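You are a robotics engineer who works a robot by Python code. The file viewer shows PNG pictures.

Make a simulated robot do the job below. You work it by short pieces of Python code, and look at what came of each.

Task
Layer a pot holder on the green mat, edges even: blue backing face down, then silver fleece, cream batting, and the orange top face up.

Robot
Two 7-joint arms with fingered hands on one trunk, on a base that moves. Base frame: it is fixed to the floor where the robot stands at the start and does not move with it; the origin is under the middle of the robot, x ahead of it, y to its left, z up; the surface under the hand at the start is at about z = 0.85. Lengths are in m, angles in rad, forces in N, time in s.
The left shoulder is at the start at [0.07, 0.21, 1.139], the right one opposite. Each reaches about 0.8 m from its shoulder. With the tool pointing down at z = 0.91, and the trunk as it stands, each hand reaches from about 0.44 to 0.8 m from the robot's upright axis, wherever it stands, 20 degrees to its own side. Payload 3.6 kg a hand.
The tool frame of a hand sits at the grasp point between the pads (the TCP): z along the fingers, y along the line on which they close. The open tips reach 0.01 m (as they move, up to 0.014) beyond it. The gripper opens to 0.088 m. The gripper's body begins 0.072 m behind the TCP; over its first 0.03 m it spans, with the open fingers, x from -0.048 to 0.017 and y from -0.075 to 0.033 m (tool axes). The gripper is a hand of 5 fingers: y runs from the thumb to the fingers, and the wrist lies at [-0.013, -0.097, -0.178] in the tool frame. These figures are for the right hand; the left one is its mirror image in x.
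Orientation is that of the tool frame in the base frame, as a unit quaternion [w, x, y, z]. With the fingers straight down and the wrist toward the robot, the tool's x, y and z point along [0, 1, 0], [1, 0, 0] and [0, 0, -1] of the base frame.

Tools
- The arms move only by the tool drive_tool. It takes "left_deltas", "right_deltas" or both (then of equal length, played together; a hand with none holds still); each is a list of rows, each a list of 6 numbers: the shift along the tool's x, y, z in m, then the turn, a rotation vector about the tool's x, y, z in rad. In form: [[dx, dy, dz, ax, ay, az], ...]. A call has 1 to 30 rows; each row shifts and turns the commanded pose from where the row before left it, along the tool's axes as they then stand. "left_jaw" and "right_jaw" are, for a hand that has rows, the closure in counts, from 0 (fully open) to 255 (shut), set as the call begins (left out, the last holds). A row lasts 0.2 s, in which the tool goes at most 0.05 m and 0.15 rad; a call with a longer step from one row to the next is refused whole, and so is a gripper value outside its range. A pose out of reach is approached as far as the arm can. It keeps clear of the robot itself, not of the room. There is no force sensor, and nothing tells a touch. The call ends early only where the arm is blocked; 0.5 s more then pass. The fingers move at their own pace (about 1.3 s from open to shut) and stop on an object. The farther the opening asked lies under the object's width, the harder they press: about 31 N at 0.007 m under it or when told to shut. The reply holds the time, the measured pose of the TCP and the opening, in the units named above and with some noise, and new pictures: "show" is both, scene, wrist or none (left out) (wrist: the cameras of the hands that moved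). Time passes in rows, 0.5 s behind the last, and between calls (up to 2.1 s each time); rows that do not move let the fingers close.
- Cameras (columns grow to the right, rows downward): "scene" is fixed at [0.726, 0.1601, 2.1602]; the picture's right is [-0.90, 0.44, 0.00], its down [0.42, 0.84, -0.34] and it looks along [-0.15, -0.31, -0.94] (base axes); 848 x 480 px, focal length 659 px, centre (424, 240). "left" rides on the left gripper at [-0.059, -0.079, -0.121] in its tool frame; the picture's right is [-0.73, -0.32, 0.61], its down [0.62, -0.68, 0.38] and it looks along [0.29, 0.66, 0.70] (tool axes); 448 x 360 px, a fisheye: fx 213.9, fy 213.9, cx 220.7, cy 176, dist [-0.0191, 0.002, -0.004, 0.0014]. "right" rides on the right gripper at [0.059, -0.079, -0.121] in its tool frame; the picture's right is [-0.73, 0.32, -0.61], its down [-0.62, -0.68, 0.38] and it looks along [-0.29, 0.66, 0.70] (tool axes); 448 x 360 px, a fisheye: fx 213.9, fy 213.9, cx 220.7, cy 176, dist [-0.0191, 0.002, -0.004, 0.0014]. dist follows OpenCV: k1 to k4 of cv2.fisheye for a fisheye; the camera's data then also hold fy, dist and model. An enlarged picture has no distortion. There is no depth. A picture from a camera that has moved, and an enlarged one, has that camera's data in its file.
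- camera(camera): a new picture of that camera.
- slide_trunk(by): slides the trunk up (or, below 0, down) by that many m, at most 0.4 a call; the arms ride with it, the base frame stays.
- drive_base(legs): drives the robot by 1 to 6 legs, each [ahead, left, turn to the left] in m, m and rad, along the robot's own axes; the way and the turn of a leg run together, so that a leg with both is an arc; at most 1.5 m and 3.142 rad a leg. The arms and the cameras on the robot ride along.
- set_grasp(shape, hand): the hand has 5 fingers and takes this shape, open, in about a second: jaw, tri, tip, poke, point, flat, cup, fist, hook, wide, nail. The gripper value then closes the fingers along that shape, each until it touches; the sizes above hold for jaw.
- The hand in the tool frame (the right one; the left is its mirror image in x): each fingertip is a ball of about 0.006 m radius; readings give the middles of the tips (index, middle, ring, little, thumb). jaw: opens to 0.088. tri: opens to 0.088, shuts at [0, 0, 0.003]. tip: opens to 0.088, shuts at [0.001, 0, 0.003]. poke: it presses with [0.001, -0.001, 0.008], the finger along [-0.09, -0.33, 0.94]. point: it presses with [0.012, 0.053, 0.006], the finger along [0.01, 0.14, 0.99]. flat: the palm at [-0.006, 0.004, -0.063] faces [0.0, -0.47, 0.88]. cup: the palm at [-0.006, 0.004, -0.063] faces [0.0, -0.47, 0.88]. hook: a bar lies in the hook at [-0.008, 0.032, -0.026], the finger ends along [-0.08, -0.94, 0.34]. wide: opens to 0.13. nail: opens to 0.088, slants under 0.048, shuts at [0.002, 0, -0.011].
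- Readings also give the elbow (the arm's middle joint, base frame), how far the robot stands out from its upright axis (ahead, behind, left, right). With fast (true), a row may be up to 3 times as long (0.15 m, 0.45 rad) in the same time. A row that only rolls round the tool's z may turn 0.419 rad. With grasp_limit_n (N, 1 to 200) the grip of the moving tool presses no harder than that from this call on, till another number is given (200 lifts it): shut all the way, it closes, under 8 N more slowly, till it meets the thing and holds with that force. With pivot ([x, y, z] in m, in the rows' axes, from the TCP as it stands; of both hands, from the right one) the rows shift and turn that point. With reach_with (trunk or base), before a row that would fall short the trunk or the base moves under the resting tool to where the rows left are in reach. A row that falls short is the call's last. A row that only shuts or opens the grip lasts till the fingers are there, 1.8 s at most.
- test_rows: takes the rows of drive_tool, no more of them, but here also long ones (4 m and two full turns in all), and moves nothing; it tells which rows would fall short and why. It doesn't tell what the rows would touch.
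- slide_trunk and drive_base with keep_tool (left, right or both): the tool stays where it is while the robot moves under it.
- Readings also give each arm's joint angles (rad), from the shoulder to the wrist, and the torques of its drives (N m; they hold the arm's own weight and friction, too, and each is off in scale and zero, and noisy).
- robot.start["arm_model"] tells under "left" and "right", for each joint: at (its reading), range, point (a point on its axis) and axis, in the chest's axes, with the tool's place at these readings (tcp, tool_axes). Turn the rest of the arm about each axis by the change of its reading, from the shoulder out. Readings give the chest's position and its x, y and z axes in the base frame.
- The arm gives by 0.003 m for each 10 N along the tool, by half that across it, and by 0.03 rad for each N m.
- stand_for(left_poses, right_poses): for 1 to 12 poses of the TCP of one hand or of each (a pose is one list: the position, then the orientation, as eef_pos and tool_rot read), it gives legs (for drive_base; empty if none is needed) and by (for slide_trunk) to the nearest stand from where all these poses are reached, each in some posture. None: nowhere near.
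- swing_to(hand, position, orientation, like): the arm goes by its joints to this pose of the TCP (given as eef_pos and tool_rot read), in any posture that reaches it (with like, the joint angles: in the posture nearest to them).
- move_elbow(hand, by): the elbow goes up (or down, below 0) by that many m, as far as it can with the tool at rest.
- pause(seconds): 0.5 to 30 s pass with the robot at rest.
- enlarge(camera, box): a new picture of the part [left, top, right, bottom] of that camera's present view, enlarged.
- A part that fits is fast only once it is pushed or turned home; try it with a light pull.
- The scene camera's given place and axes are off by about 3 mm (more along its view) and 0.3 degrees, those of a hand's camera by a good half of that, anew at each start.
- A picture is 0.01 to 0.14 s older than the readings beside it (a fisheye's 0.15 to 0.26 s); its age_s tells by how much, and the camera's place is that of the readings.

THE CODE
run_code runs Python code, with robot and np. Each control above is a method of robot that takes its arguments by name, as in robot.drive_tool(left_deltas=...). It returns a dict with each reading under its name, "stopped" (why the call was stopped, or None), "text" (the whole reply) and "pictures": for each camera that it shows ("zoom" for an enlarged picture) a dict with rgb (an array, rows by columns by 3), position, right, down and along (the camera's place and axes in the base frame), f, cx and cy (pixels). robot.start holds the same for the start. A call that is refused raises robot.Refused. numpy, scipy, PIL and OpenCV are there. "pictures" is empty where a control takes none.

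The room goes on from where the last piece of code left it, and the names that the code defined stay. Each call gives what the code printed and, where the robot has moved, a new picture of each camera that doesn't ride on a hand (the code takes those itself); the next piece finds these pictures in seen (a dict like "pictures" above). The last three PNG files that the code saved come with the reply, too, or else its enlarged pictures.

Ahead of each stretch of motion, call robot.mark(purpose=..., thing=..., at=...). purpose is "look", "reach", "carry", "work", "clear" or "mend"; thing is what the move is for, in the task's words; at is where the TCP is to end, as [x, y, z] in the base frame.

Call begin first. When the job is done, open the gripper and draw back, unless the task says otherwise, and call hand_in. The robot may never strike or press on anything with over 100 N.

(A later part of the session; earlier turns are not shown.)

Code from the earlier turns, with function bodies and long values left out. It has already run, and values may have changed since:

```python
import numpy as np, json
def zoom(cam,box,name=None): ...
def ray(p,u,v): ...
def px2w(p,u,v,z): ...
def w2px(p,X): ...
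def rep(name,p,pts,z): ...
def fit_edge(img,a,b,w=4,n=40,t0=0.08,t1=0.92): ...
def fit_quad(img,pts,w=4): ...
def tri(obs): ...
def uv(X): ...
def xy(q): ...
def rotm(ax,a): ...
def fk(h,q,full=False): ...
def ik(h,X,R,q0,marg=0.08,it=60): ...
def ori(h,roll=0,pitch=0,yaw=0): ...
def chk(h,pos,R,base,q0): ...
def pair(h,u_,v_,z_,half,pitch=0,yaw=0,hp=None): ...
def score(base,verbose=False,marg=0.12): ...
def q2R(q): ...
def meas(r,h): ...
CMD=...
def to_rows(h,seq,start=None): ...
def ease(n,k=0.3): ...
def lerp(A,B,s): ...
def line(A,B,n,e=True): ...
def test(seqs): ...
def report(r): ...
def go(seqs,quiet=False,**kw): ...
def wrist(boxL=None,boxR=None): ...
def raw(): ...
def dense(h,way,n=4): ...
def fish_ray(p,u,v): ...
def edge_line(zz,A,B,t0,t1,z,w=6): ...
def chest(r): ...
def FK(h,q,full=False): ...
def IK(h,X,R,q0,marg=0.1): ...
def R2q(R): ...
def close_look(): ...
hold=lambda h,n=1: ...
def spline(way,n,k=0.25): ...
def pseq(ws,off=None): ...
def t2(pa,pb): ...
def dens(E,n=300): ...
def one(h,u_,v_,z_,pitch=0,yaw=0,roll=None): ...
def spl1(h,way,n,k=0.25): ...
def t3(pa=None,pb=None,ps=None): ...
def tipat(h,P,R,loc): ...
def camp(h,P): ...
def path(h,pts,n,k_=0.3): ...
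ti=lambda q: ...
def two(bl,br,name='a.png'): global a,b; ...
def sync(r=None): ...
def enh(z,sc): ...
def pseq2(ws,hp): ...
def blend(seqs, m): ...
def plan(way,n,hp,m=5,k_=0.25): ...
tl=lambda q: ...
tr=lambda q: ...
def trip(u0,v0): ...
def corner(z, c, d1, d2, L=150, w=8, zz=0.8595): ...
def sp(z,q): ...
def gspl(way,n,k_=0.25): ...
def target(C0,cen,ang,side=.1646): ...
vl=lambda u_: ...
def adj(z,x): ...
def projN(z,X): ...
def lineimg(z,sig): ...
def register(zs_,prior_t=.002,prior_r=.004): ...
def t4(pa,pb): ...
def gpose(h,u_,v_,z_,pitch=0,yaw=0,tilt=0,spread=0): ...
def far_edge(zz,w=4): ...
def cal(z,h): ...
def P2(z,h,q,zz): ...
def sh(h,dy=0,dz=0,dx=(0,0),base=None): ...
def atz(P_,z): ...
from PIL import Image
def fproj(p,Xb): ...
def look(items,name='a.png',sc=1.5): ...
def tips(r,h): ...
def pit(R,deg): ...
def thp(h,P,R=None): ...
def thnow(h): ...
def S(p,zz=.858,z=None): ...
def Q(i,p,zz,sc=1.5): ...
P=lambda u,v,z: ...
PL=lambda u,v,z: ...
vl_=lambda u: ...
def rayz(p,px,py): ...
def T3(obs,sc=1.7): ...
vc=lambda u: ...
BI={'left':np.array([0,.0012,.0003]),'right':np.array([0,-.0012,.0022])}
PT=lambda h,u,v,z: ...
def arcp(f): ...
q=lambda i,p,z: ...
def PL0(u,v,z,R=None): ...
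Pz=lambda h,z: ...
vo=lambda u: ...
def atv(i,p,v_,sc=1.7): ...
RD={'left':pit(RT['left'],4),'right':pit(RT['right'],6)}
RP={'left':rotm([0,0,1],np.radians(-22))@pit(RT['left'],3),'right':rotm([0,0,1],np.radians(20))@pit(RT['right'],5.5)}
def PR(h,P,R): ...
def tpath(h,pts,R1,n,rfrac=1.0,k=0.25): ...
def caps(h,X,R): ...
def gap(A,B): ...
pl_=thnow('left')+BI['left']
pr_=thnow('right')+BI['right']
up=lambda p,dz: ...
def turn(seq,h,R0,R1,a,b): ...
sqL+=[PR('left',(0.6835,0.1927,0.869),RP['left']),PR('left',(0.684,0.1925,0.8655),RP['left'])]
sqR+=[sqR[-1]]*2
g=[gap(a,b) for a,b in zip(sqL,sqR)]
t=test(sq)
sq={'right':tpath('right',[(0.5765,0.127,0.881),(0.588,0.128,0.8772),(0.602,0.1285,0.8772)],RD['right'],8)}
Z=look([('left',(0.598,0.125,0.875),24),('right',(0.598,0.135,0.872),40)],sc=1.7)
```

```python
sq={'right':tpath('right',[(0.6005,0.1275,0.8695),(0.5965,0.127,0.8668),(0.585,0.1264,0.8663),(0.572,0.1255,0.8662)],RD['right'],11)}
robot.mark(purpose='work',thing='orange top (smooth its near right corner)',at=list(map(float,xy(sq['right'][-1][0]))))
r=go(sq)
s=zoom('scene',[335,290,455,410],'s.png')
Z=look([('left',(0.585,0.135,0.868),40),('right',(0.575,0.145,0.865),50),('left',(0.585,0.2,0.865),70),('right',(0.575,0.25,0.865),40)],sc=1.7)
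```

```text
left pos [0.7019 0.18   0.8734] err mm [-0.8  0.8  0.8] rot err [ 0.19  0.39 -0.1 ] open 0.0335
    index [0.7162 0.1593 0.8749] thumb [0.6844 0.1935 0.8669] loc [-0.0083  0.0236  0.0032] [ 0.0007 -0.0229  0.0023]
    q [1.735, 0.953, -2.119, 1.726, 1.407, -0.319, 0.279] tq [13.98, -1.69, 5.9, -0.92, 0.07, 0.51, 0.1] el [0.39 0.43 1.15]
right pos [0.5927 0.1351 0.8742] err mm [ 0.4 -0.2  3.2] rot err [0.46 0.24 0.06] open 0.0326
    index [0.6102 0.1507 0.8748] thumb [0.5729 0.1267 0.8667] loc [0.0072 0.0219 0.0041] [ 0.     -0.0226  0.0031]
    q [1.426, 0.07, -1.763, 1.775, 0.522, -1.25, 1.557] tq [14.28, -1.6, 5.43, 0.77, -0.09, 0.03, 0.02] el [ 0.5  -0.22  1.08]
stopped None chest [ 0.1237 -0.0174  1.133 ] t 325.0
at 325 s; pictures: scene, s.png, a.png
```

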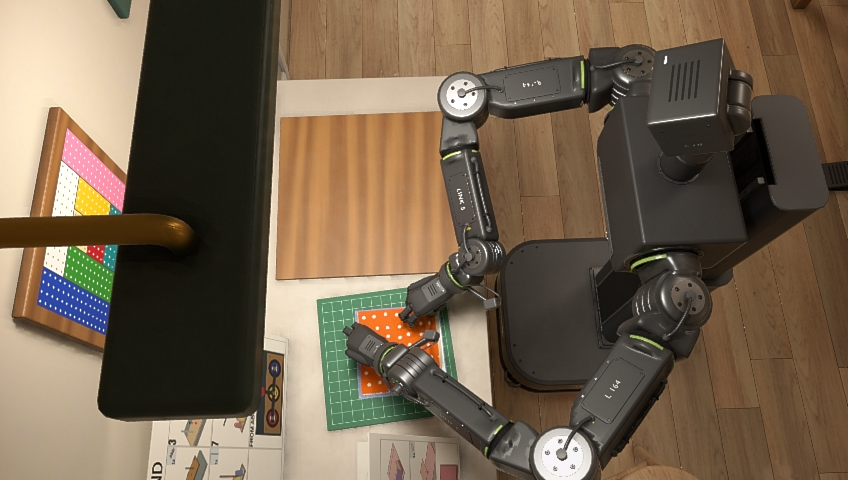

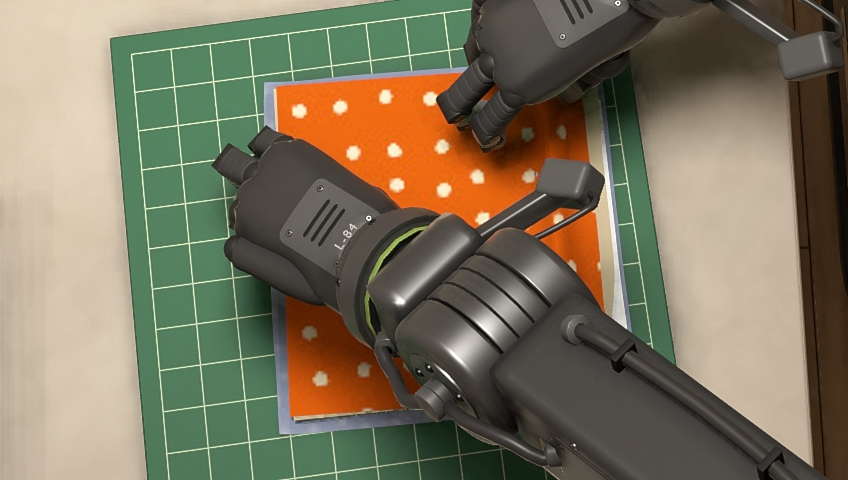

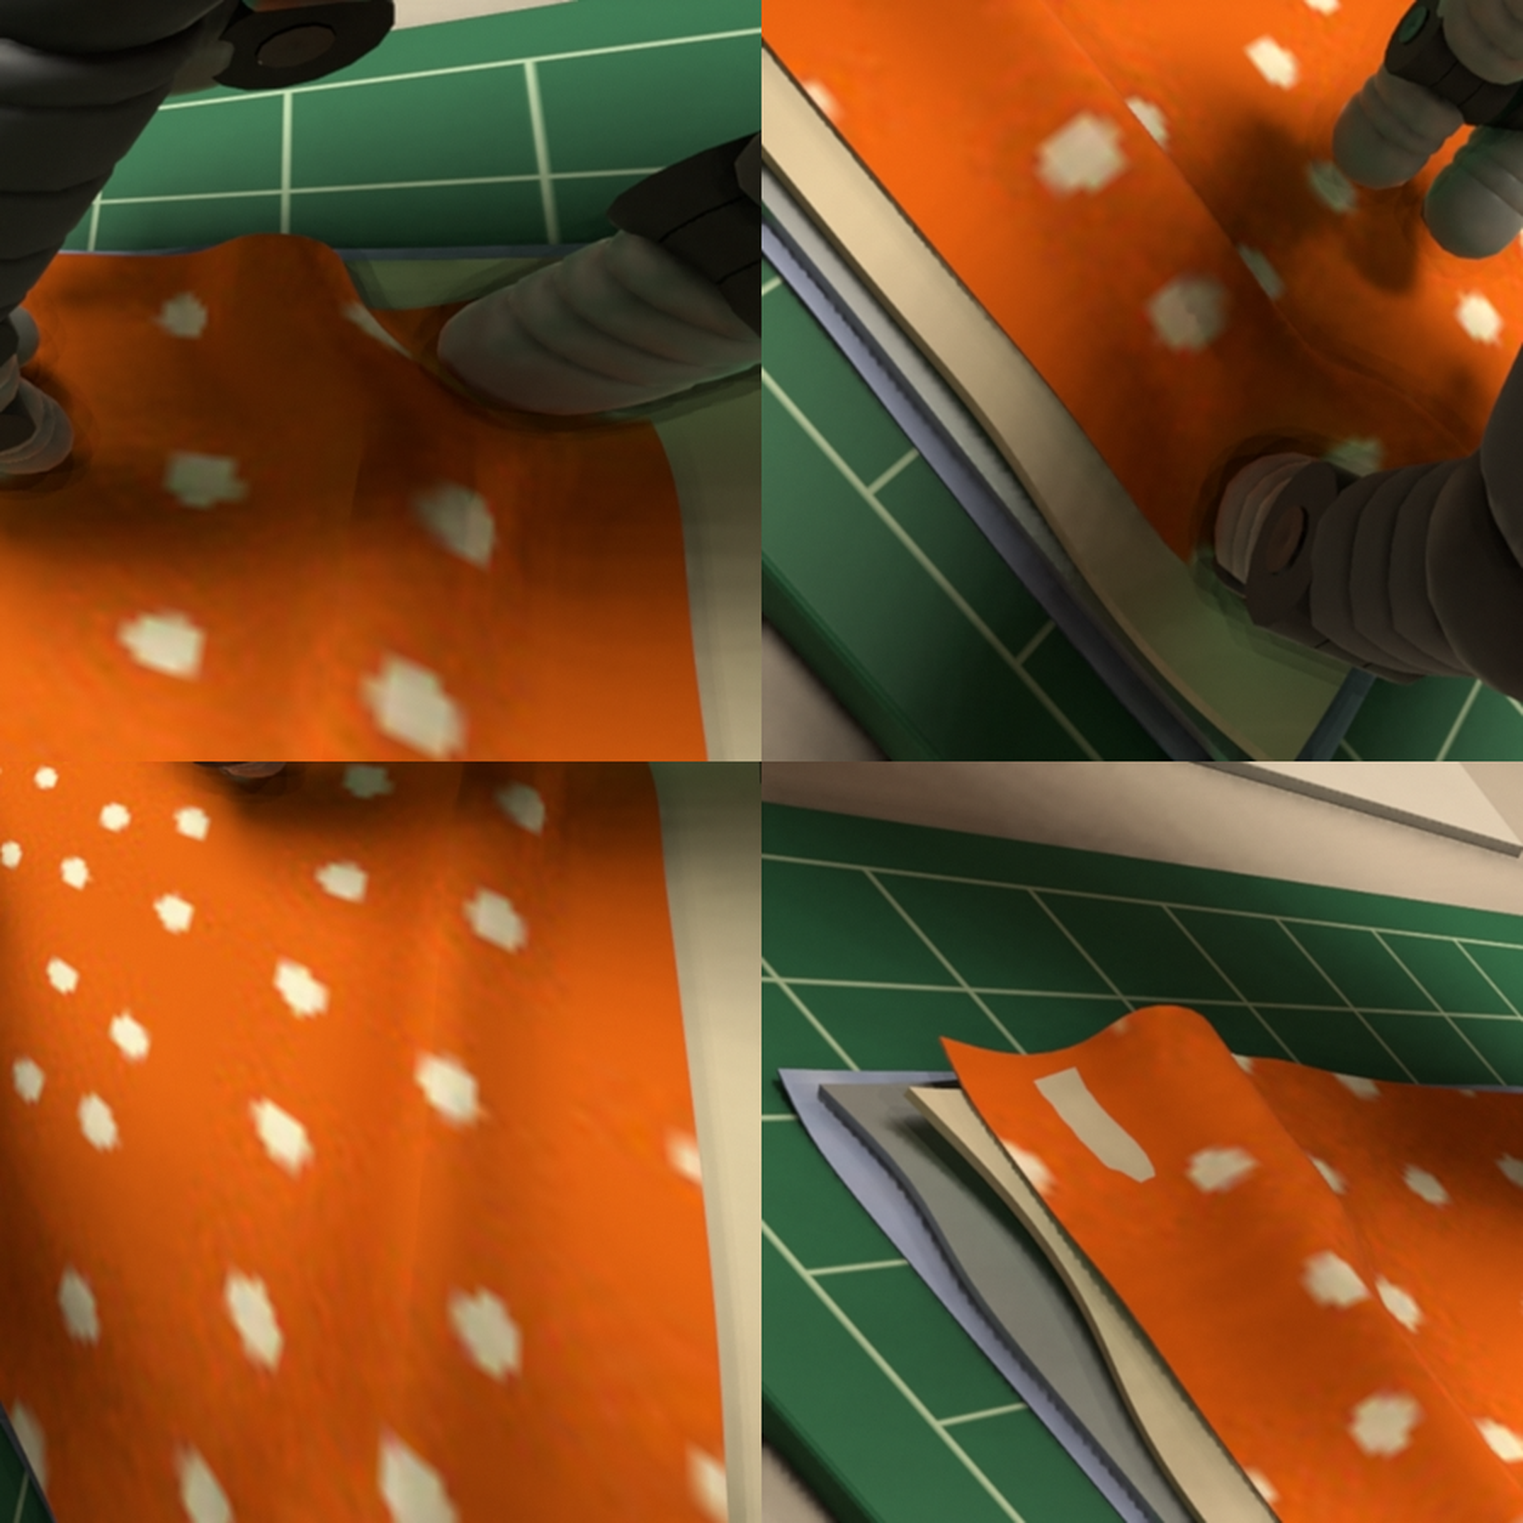

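```python
print('edge',Q(1,(1185,560),0.863,1.7),Q(1,(1000,320),0.863,1.7),Q(1,(820,100),0.863,1.7),'cream',Q(1,(1060,490),0.862,1.7),Q(1,(860,270),0.862,1.7))
sq={'right':tpath('right',[(0.5705,0.1253,0.8654),(0.5625,0.124,0.8652)],RD['right'],5)}
robot.mark(purpose='work',thing='orange top (smooth its near right corner)',at=list(map(float,xy(sq['right'][-1][0]))))
r=go(sq)
s=zoom('scene',[335,290,455,410],'s.png')
Z=look([('left',(0.58,0.135,0.868),40),('right',(0.568,0.145,0.865),50),('left',(0.585,0.2,0.865),70),('right',(0.575,0.25,0.865),40)],sc=1.7)
```

```text
edge [0.5619 0.129  0.863 ] [0.561  0.1575 0.863 ] [0.5593 0.1844 0.863 ] cream [0.5563 0.1415 0.862 ] [0.5529 0.1683 0.862 ]
left pos [0.7018 0.1801 0.8734] err mm [-0.9  0.9  0.8] rot err [ 0.19  0.39 -0.1 ] open 0.0335
    index [0.7161 0.1594 0.8749] thumb [0.6843 0.1936 0.8669] loc [-0.0083  0.0236  0.0032] [ 0.0007 -0.0229  0.0023]
    q [1.735, 0.953, -2.119, 1.726, 1.407, -0.319, 0.281] tq [14.69, -1.73, 5.61, -0.88, 0.05, 0.47, 0.09] el [0.39 0.43 1.15]
right pos [0.583  0.1333 0.8745] err mm [ 0.3 -0.6  4.5] rot err [0.52 0.1  0.05] open 0.0318
    index [0.6005 0.1488 0.8751] thumb [0.5641 0.1259 0.8672] loc [0.0072 0.0219 0.0041] [ 0.0006 -0.0214  0.0031]
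    q [1.421, 0.075, -1.765, 1.81, 0.508, -1.276, 1.574] tq [12.89, -0.87, 4.68, 0.99, 0.09, -0.08, 0.03] el [ 0.5  -0.22  1.08]
stopped None chest [ 0.1236 -0.0175  1.133 ] t 326.3
at 326 s; pictures: scene, s.png, a.png
```

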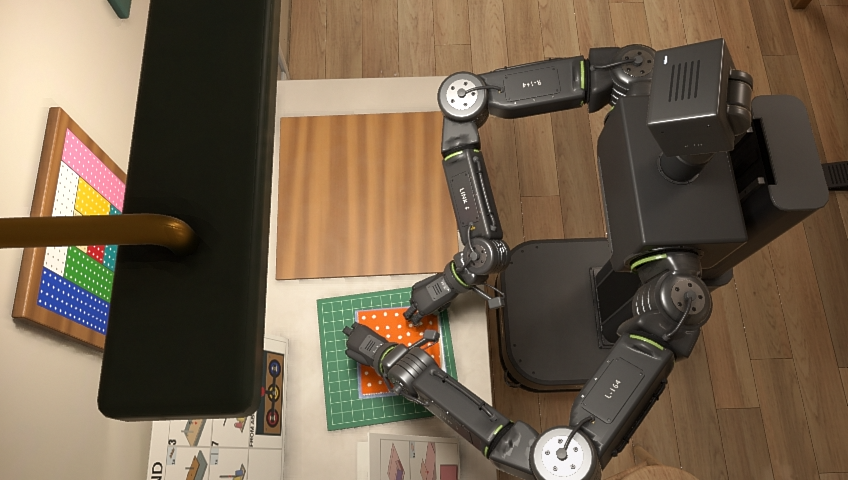

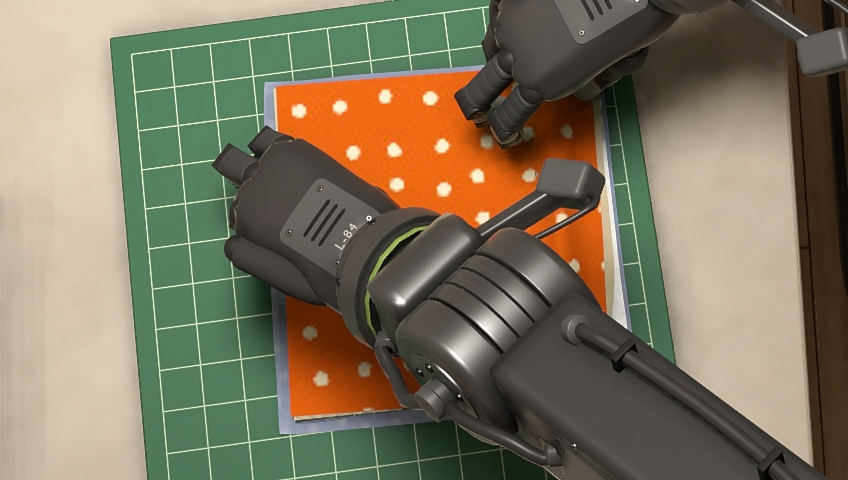

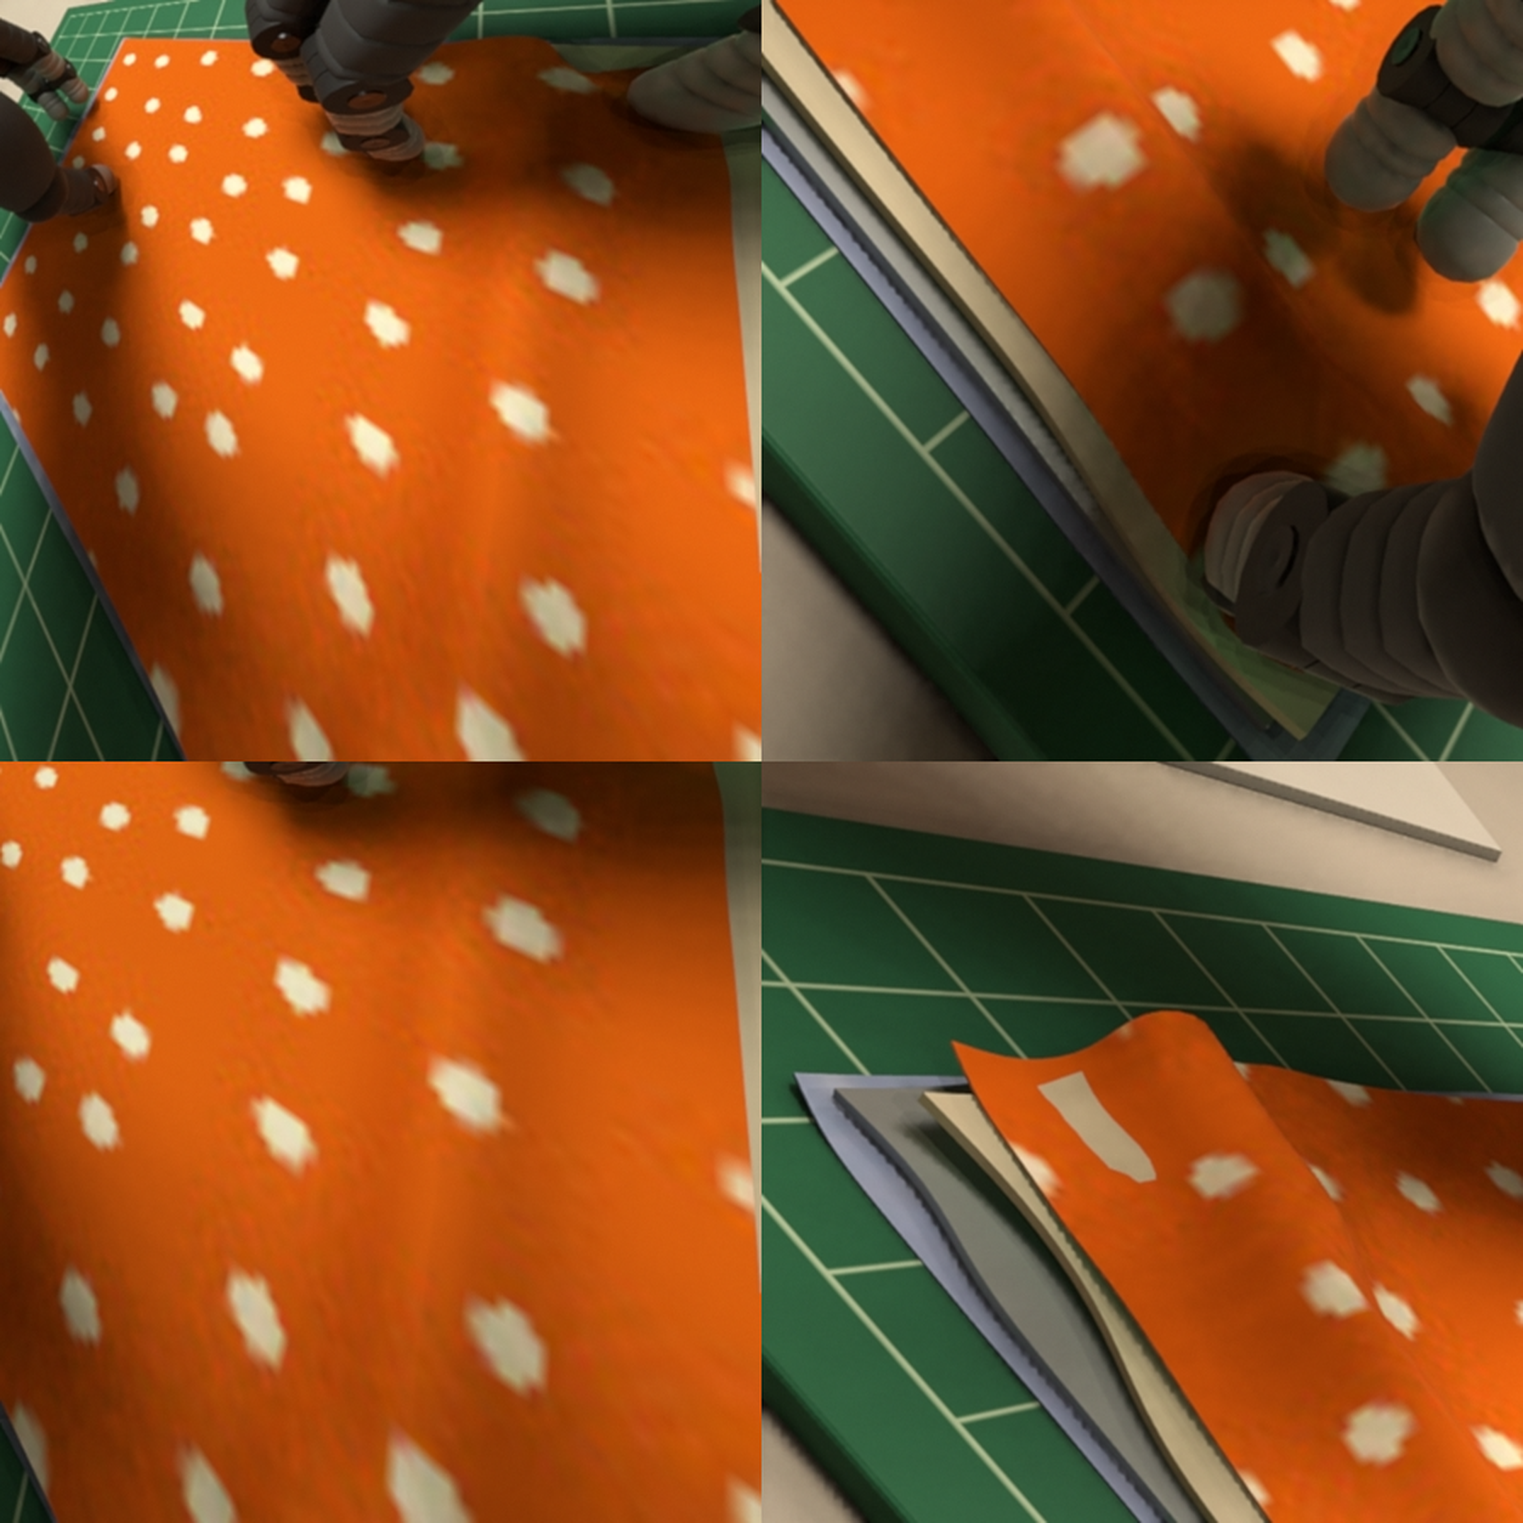

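```python
pr_=thnow('right')+BI['right'];pl_=thnow('left')+BI['left']
a=[PR('right',pr_+np.array([-0.0015,-0.0004,0]),RD['right']),PR('right',pr_+np.array([-0.003,-0.0008,0]),RD['right'])]
a+=[a[-1]]
e=pr_+np.array([-0.003,-0.0008,0])
a+=[PR('right',e+np.array([0.0005,0,0.003]),RD['right']),PR('right',e+np.array([0.001,0,0.009]),RD['right']),PR('right',e+np.array([0.003,0,0.017]),RD['right']),PR('right',e+np.array([0.008,0,0.024]),RD['right']),PR('right',e+np.array([0.014,0,0.028]),RD['right'])]
b=tpath('left',[up(pl_,0.012),(0.672,0.222,0.893),(0.625,0.258,0.899),(0.577,0.264,0.897)],RP['left'],10)
b=turn(b,'left',CMD['left'][1],RD['left'],2,9)
b=[tuple(CMD['left'])]*4+b
a+=[a[-1]]*(len(b)-len(a))
sq={'left':b,'right':a}
g=[gap(x,y) for x,y in zip(b,a)];print(min(g))
t=test(sq)
if min(x[0] for x in g)>0.015 and 'every row' in t['text']:
    robot.mark(purpose='work',thing='orange top (smooth its near corners)',at=list(map(float,xy(a[-1][0]))))
    r=go(sq)
    s=zoom('scene',[335,290,455,410],'s.png')
    Z=look([('left',(0.58,0.13,0.865),35),('right',(0.575,0.255,0.865),35),('left',(0.575,0.245,0.865),55),('right',(0.58,0.14,0.865),55)],sc=1.7)
```

```text
(0.031, 6, 4)
every row is in reach
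left fingertips at the last pose, as now bent (base frame): [[0.665, -0.024, 0.907], [0.674, -0.012, 0.905], [0.653, 0.024, 0.949], [0.657, 0.032, 0.953], [0.635, 0.01, 0.898]]
right fingertips at the last pose, as now bent (base frame): [[0.619, -0.111, 0.901], [0.619, -0.125, 0.901], [0.581, -0.14, 0.943], [0.579, -0.149, 0.948], [0.575, -0.117, 0.892]]
left pos [0.5978 0.2578 0.905 ] err mm [-1.3 -0.6  0.5] rot err [ 0.09 -0.06  0.18] open 0.0335
    index [0.6188 0.2441 0.9071] thumb [0.5767 0.2637 0.8979] loc [-0.0083  0.0236  0.0032] [ 0.0007 -0.0229  0.0023]
    q [1.721, 1.443, -2.014, 2.248, 0.703, -0.675, 0.997] tq [10.1, -0.66, 6.69, -0.44, -0.23, 0.54, 0.1] el [0.26 0.49 1.13]
right pos [0.5945 0.1333 0.9   ] err mm [0.7 0.2 2. ] rot err [ 0.54  0.09 -0.03] open 0.0334
    index [0.612  0.1488 0.9006] thumb [0.5728 0.1242 0.8919] loc [0.0072 0.0219 0.0041] [ 0.0001 -0.0247  0.0032]
    q [1.47, 0.084, -1.731, 1.803, 0.574, -1.269, 1.539] tq [16.25, -1.06, 6.83, 0.27, -0.58, -0.06, 0.04] el [ 0.5  -0.23  1.1 ]
stopped None chest [ 0.124  -0.0161  1.1361] t 329.6
at 330 s; pictures: scene, s.png, a.png
```

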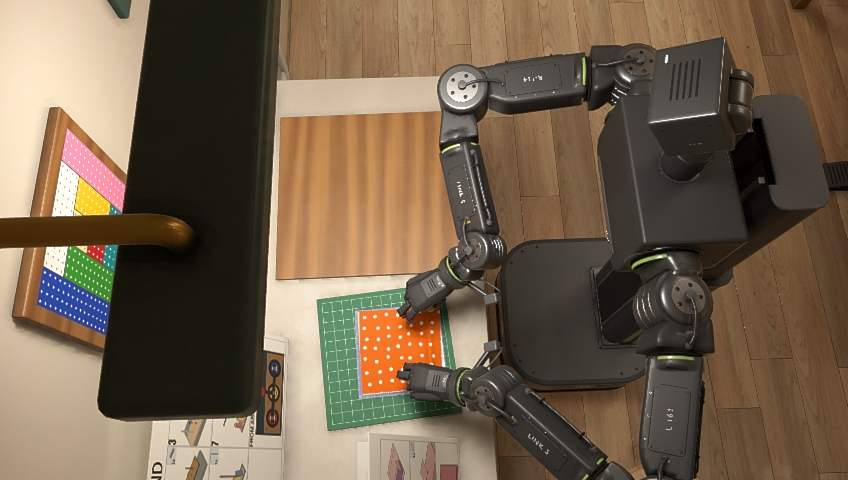

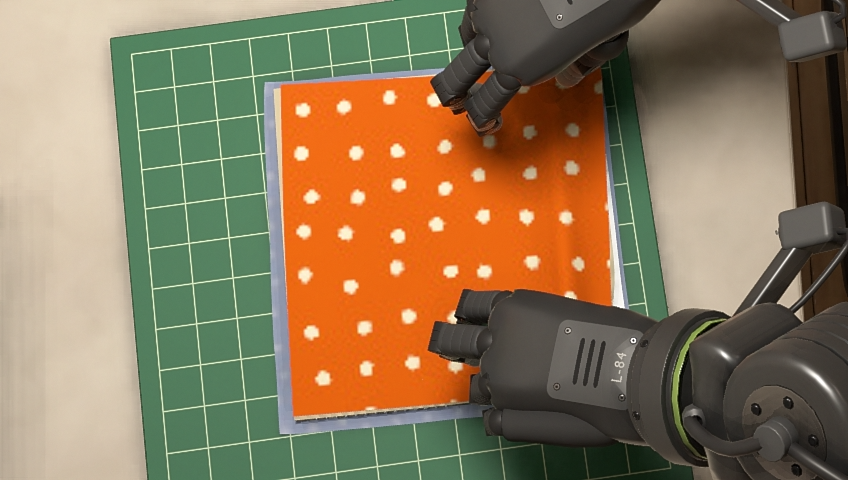

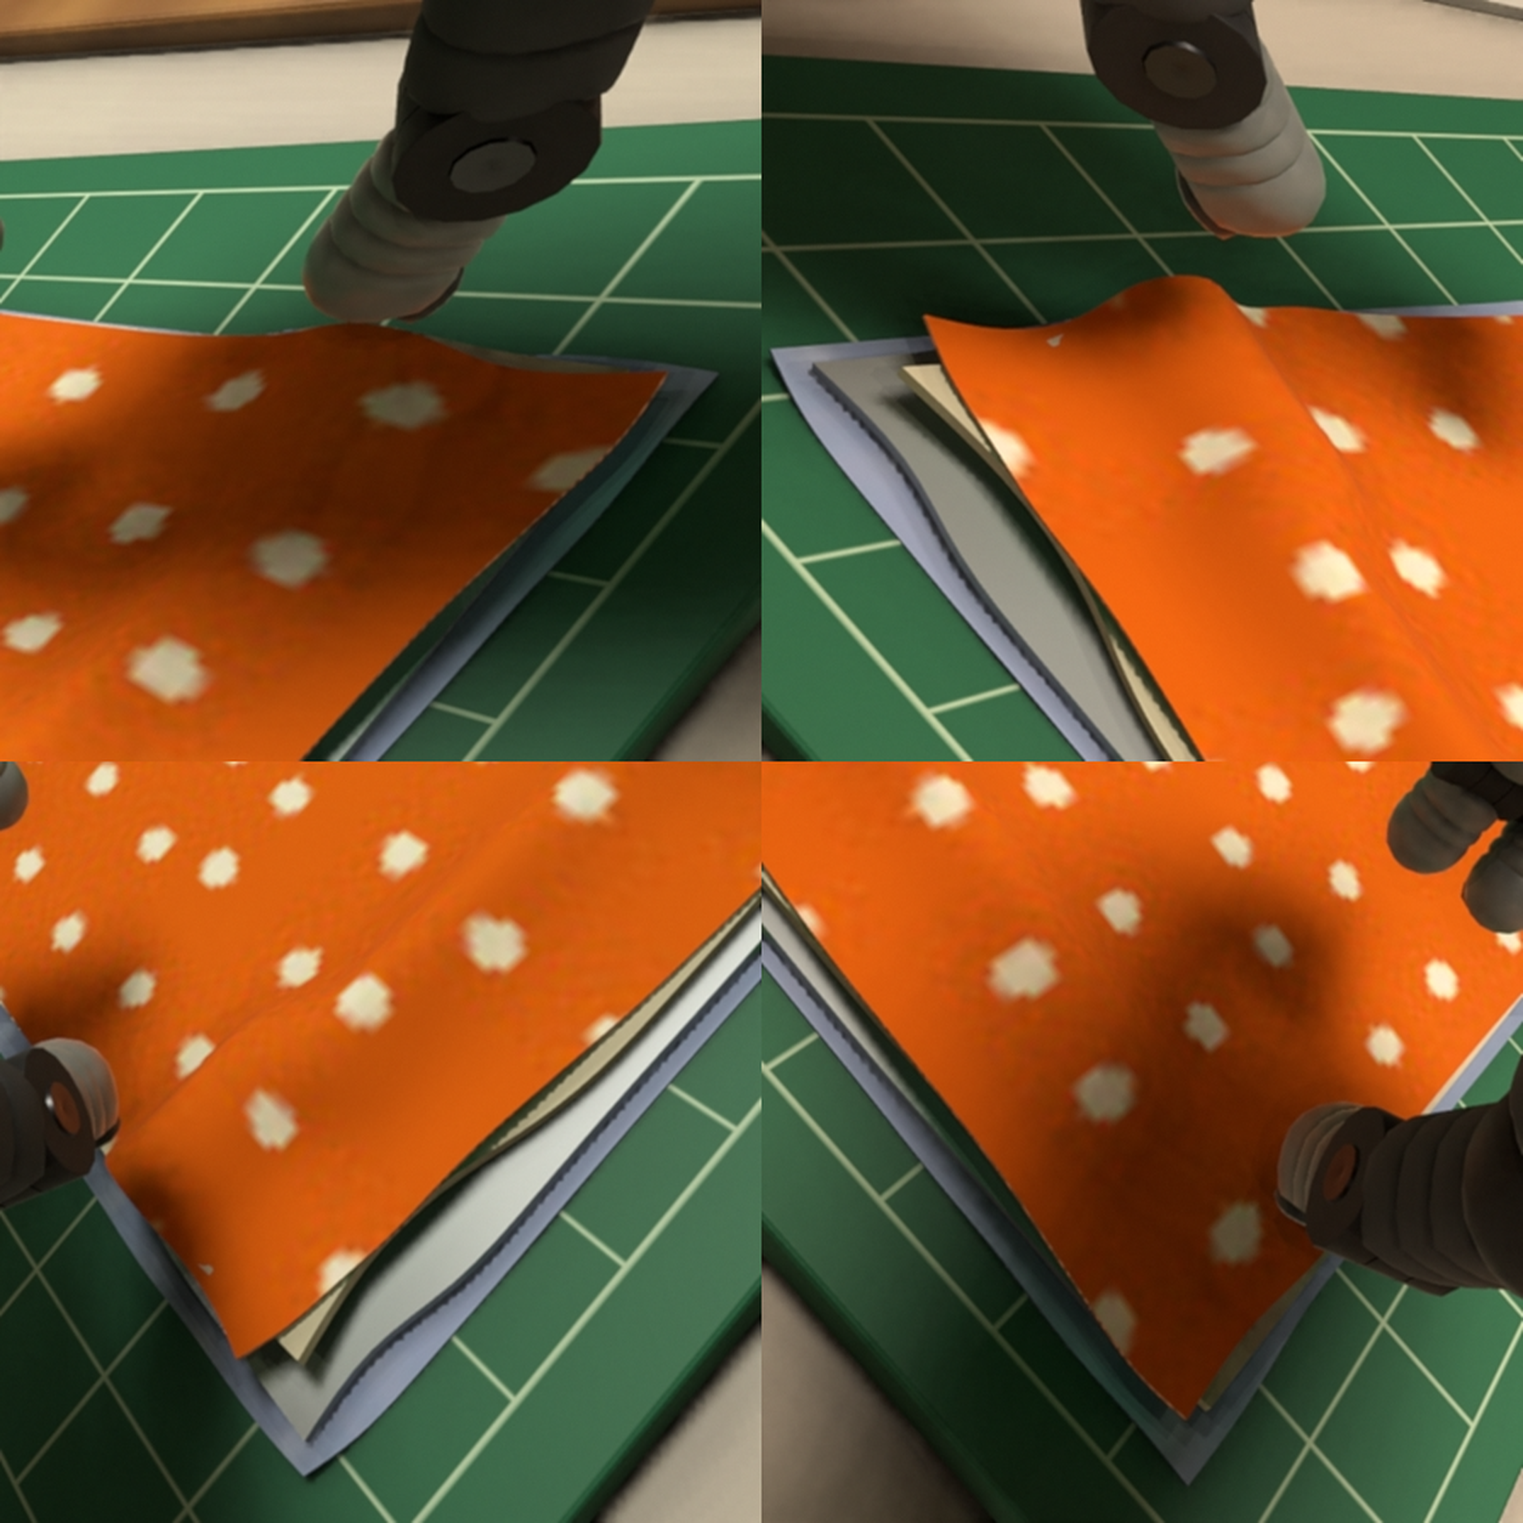

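```python
print('far',S((282,86),.862),S((293,416),.862),'cream',S((274,89),.861),S((296,421),.861))
print('NL orange',T3([(2,(238,1358)),(1,(925,316))]),'cream',T3([(2,(303,1360)),(1,(903,367))]),'silver',T3([(2,(309,1440)),(1,(814,364))]),'blue',T3([(2,(305,1476)),(1,(771,349))]))
print('NR orange',T3([(0,(666,373)),(3,(1187,1420))]),'blue',T3([(0,(717,373)),(3,(1188,1485))]))
print('dots L',T3([(2,(271,1120)),(1,(1217,451))]),T3([(2,(363,1001)),(1,(1328,571))]),T3([(2,(495,943)),(1,(1366,720))]),T3([(2,(195,1056)),(1,(1340,432))]),T3([(2,(300,967)),(1,(1417,567))]),T3([(2,(138,988)),(1,(1453,430))]),'edge',T3([(2,(340,1270)),(1,(1007,447))]),'spot',T3([(2,(207,1269)),(1,(1055,341))]),T3([(2,(157,1226)),(1,(1117,302))]))
print('dots R',T3([(0,(403,405)),(3,(1237,1233))]),T3([(0,(290,558)),(3,(1105,1093))]),T3([(0,(168,670)),(3,(1023,968))]),T3([(0,(139,523)),(3,(1206,1026))]),T3([(0,(76,384)),(3,(1384,1045))]))
for p in ((925,316),(1020,328),(1117,298),(1185,275),(1240,303),(1380,310)): print(p,atv(1,p,0.2715))
```

```text
far [0.7159 0.1159 0.862 ] [0.7125 0.2792 0.862 ] cream [0.72  0.117 0.861] [0.7111 0.2815 0.861 ]
NL orange (array([0.5568, 0.2776, 0.8606]), [0.1, 0.1]) cream (array([0.5515, 0.2706, 0.8603]), [0.0, 0.0]) silver (array([0.5475, 0.2779, 0.8531]), [0.0, 0.0]) blue (array([0.5454, 0.2813, 0.8519]), [0.0, 0.0])
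NR orange (array([0.5561, 0.1093, 0.8592]), [0.2, 0.2]) blue (array([0.5558, 0.1021, 0.8514]), [0.2, 0.2])
dots L (array([0.5755, 0.2541, 0.8626]), [0.2, 0.2]) (array([0.5763, 0.2329, 0.8655]), [0.3, 0.3]) (array([0.5715, 0.2149, 0.8609]), [0.1, 0.1]) (array([0.5939, 0.2574, 0.86  ]), [0.0, 0.0]) (array([0.5928, 0.236 , 0.8579]), [0.2, 0.2]) (array([0.6132, 0.2583, 0.8573]), [0.3, 0.3]) edge (array([0.5566, 0.2602, 0.8587]), [0.1, 0.1]) spot (array([0.5688, 0.275 , 0.8591]), [0.2, 0.2]) (array([0.5752, 0.2761, 0.8644]), [0.3, 0.3])
dots R (array([0.575 , 0.1211, 0.8611]), [0.2, 0.2]) (array([0.5711, 0.1462, 0.8615]), [0.2, 0.2]) (array([0.5724, 0.166 , 0.8611]), [0.2, 0.2]) (array([0.5937, 0.1453, 0.8571]), [0.2, 0.2]) (array([0.6205, 0.1251, 0.8569]), [0.3, 0.3])
(925, 316) [0.5531 0.2715 0.867 ]
(1020, 328) [0.5623 0.2715 0.865 ]
(1117, 298) [0.5715 0.2715 0.8697]
(1185, 275) [0.5783 0.2715 0.8735]
(1240, 303) [0.5861 0.2715 0.8689]
(1380, 310) [0.6058 0.2715 0.8675]
at 330 s; pictures: none, as the robot has not moved
```

```python
R_=RD['left']
b=[PR('left',p,R_) for p in [(0.578,0.264,0.892),(0.5795,0.264,0.883),(0.5797,0.264,0.875),(0.5797,0.264,0.869),(0.5797,0.264,0.865),(0.5797,0.264,0.8645),(0.5797,0.264,0.8645),(0.5797,0.264,0.8645),(0.5797,0.264,0.868),(0.5797,0.263,0.876),(0.580,0.257,0.885),(0.580,0.247,0.888)]]
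print(min(gap(x,CMD['right']) for x in b))
robot.mark(purpose='work',thing='orange top (press its near left crease flat)',at=list(map(float,xy(b[5][0]))))
r=go({'left':b})
s=zoom('scene',[335,290,455,410],'s.png')
Z=look([('left',(0.575,0.245,0.865),55),('right',(0.575,0.255,0.865),35)],sc=1.7)
```

```text
(0.024, 6, 6)
left pos [0.6022 0.2429 0.8952] err mm [ 0.1  1.4 -0.3] rot err [-0.17  0.16  0.15] open 0.0322
    index [0.6232 0.2291 0.8973] thumb [0.5802 0.2471 0.8879] loc [-0.0083  0.0236  0.0032] [-0.001  -0.0234  0.0025]
    q [1.665, 1.386, -1.988, 2.246, 0.63, -0.698, 1.086] tq [9.67, -1.31, 6.92, 0.37, -0.31, 0.38, 0.12] el [0.27 0.49 1.13]
right pos [0.5942 0.1331 0.9004] err mm [ 0.4 -0.   2.4] rot err [ 0.54  0.09 -0.03] open 0.0334
    index [0.6117 0.1486 0.901 ] thumb [0.5724 0.124  0.8923] loc [0.0072 0.0219 0.0041] [ 0.0001 -0.0247  0.0032]
    q [1.471, 0.084, -1.731, 1.805, 0.574, -1.271, 1.539] tq [16.22, -1.26, 6.9, 0.39, -0.6, -0.07, 0.05] el [ 0.5  -0.23  1.1 ]
stopped None chest [ 0.1242 -0.0162  1.1361] t 332.5
at 332 s; pictures: scene, s.png, a.png
```

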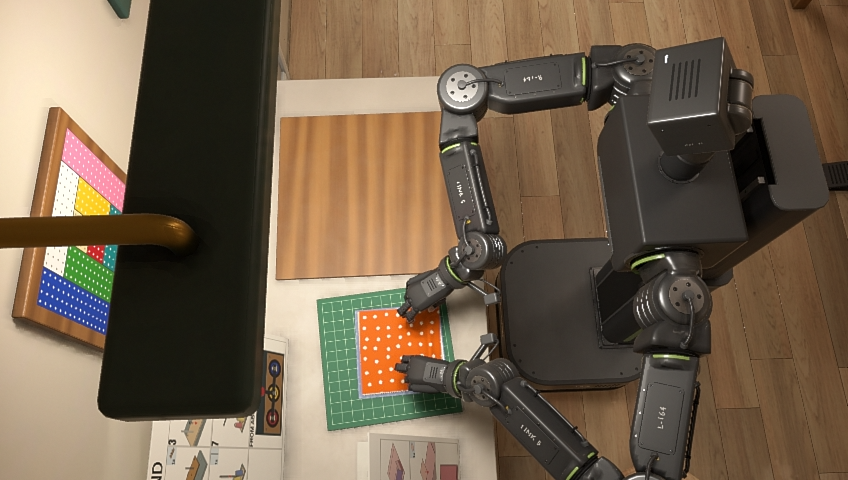

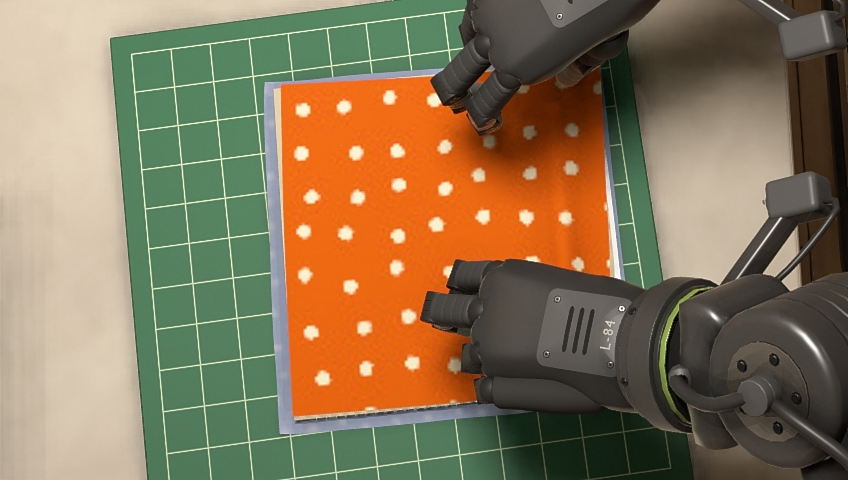

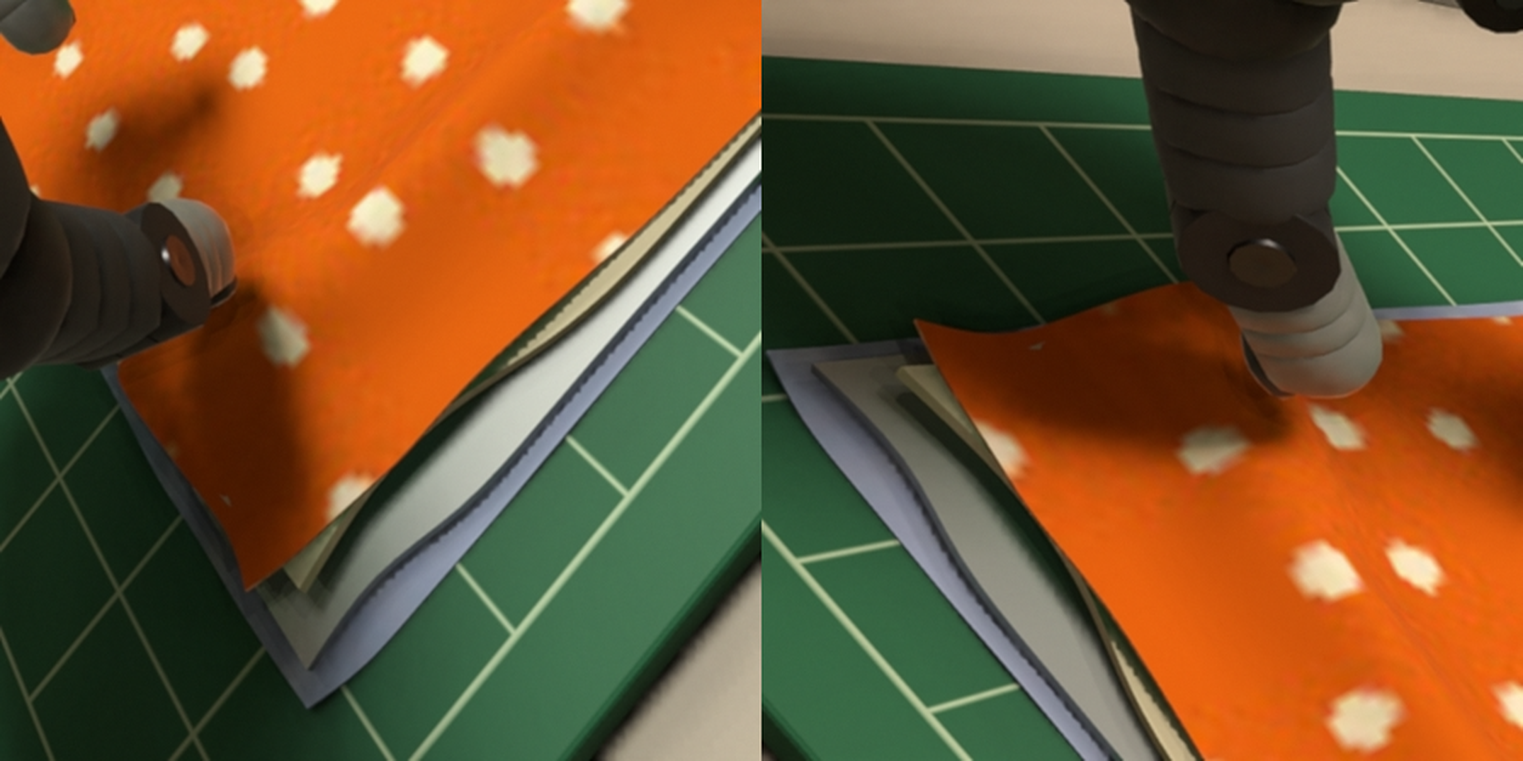

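```python
R_=RD['left']
b=[PR('left',p,R_) for p in [(0.5795,0.246,0.881),(0.579,0.245,0.874),(0.579,0.245,0.868),(0.579,0.245,0.865),(0.579,0.245,0.8645),(0.579,0.245,0.8645),(0.579,0.245,0.868),(0.579,0.245,0.877),(0.577,0.247,0.892)]]
robot.mark(purpose='work',thing='orange top (press its near left crease flat)',at=list(map(float,xy(b[4][0]))))
r=go({'left':b},quiet=True)
Z=look([('left',(0.575,0.245,0.865),55),('right',(0.575,0.255,0.865),35)],sc=1.7)
endL=(np.array([0.475,0.285,0.985]),CMD['left'][1]);endR=(np.array([0.56,0.0,0.985]),rotm([0,0,1],np.radians(-10))@CMD['right'][1])
def arc(h,E,n):
    A=CMD[h];out=[]
    for s_ in ease(n,0.3):
        X,R=lerp(A,E,s_);X=X.copy();X[2]=A[0][2]+(E[0][2]-A[0][2])*(1-(1-s_)**2);out.append((X,R))
    return out
sqE={'left':arc('left',endL,9),'right':arc('right',endR,9)}
print([gap(x,y) for x,y in zip(sqE['left'],sqE['right'])])
t=test(sqE)
```

```text
[(0.031, 6, 6), (0.046, 6, 6), (0.069, 6, 6), (0.094, 6, 6), (0.118, 6, 6), (0.143, 6, 6), (0.168, 6, 6), (0.186, 6, 6), (0.194, 6, 6)]
left hand would fall short: row 6, 7, 8, 9 (row 6: joint 4 at its end (1 is at the shoulder); short by 0.012 m and 0.0 rad; the last pose is in reach with the trunk moved by -0.15 m; with reach_with the robot looks for a place from which the rows are in reach)
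left fingertips at the last pose, as now bent (base frame): [[0.563, 0.05, 0.988], [0.571, 0.062, 0.986], [0.551, 0.098, 1.03], [0.555, 0.106, 1.034], [0.531, 0.084, 0.979]]
right fingertips at the last pose, as now bent (base frame): [[0.535, -0.223, 0.987], [0.532, -0.237, 0.987], [0.492, -0.245, 1.029], [0.489, -0.254, 1.034], [0.489, -0.221, 0.978]]
at 335 s; pictures: scene, a.png
```

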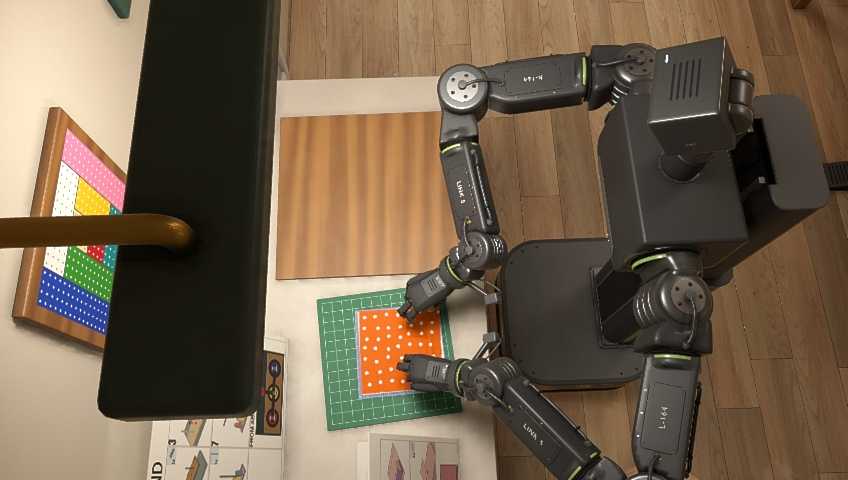

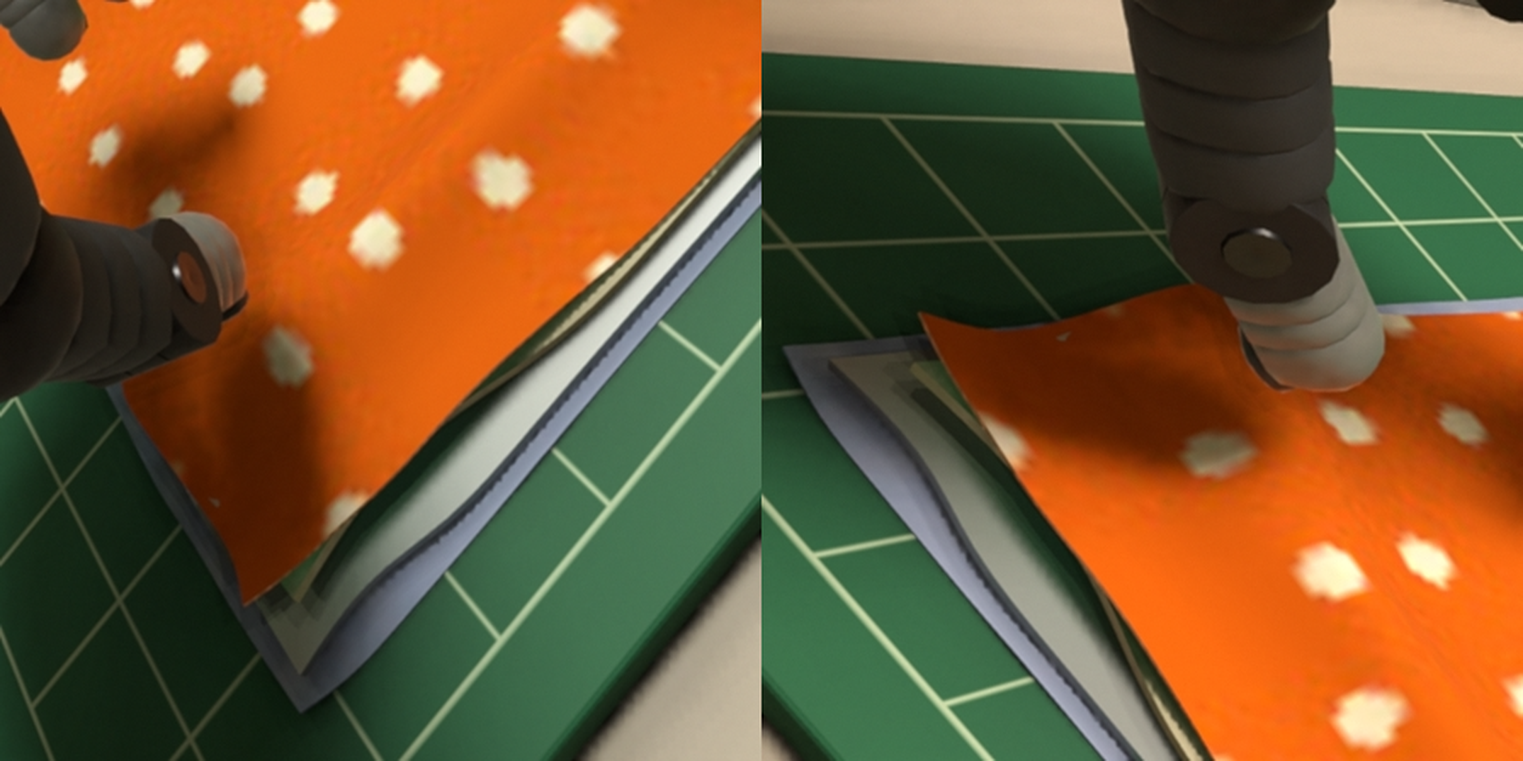

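```python
ok=None
for (u_,p_) in ((0.485,-22),(0.50,-22),(0.515,-22),(0.53,-20)):
    endL=(np.array([u_,0.285,0.965]),pit(CMD['left'][1],p_))
    sqE={'left':arc('left',endL,9),'right':arc('right',endR,9)}
    t=robot.test_rows(**{h+'_deltas':to_rows(h,s_) for h,s_ in sqE.items()})
    print(u_,t['text'].split('\n')[0])
    if 'every row' in t['text']: ok=sqE;break
if ok:
    print([np.round(X+R@np.array([0.013,-0.097,-0.178]),3) for X,R in ok['left'][::2]])
    robot.mark(purpose='clear',thing='pot holder stack',at=list(map(float,xy(endL[0]))))
    r=go(ok,left_jaw=0,right_jaw=0)
    s=zoom('scene',[335,290,455,410],'s.png')
    pr=robot.camera(camera='right')['pictures']['right'];pl=robot.camera(camera='left')['pictures']['left']
    Image.fromarray(np.hstack([pl['rgb'],pr['rgb']])).resize((1792,720),Image.LANCZOS).save('a.png')
```

```text
0.485 every row is in reach
[array([0.472, 0.292, 1.061]), array([0.459, 0.299, 1.099]), array([0.445, 0.307, 1.131]), array([0.432, 0.314, 1.151]), array([0.426, 0.318, 1.157])]
left pos [0.4846 0.2858 0.9653] err mm [-0.4  0.8  0.3] rot err [ 0.09 -0.03  0.  ] open 0.082
    index [0.5288 0.2686 0.9549] thumb [0.4373 0.2975 0.9722] loc [-0.006   0.0481  0.0024] [ 0.0001 -0.0492  0.0015]
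    q [1.927, 1.656, -1.817, 2.426, 1.405, -1.248, 0.574] tq [5.76, -4.87, 5.99, -1.52, -0.07, 0.4, 0.13] el [0.2  0.5  1.13]
right pos [ 0.5575 -0.0015  0.9846] err mm [-2.5 -1.5 -0.4] rot err [ 0.48 -0.22  0.09] open 0.0813
    index [0.6021 0.0165 0.9921] thumb [ 0.5104 -0.0128  0.9727] loc [0.0071 0.0481 0.0026] [-0.0002 -0.0498  0.0017]
    q [2.086, 0.361, -2.009, 2.29, 0.871, -1.206, 1.948] tq [14.5, 1.02, 5.14, -1.42, -0.47, -0.2, -0.01] el [ 0.45 -0.31  1.27]
stopped None chest [ 0.1241 -0.0167  1.1346] t 337.1
at 338 s; pictures: scene, s.png, a.png
```

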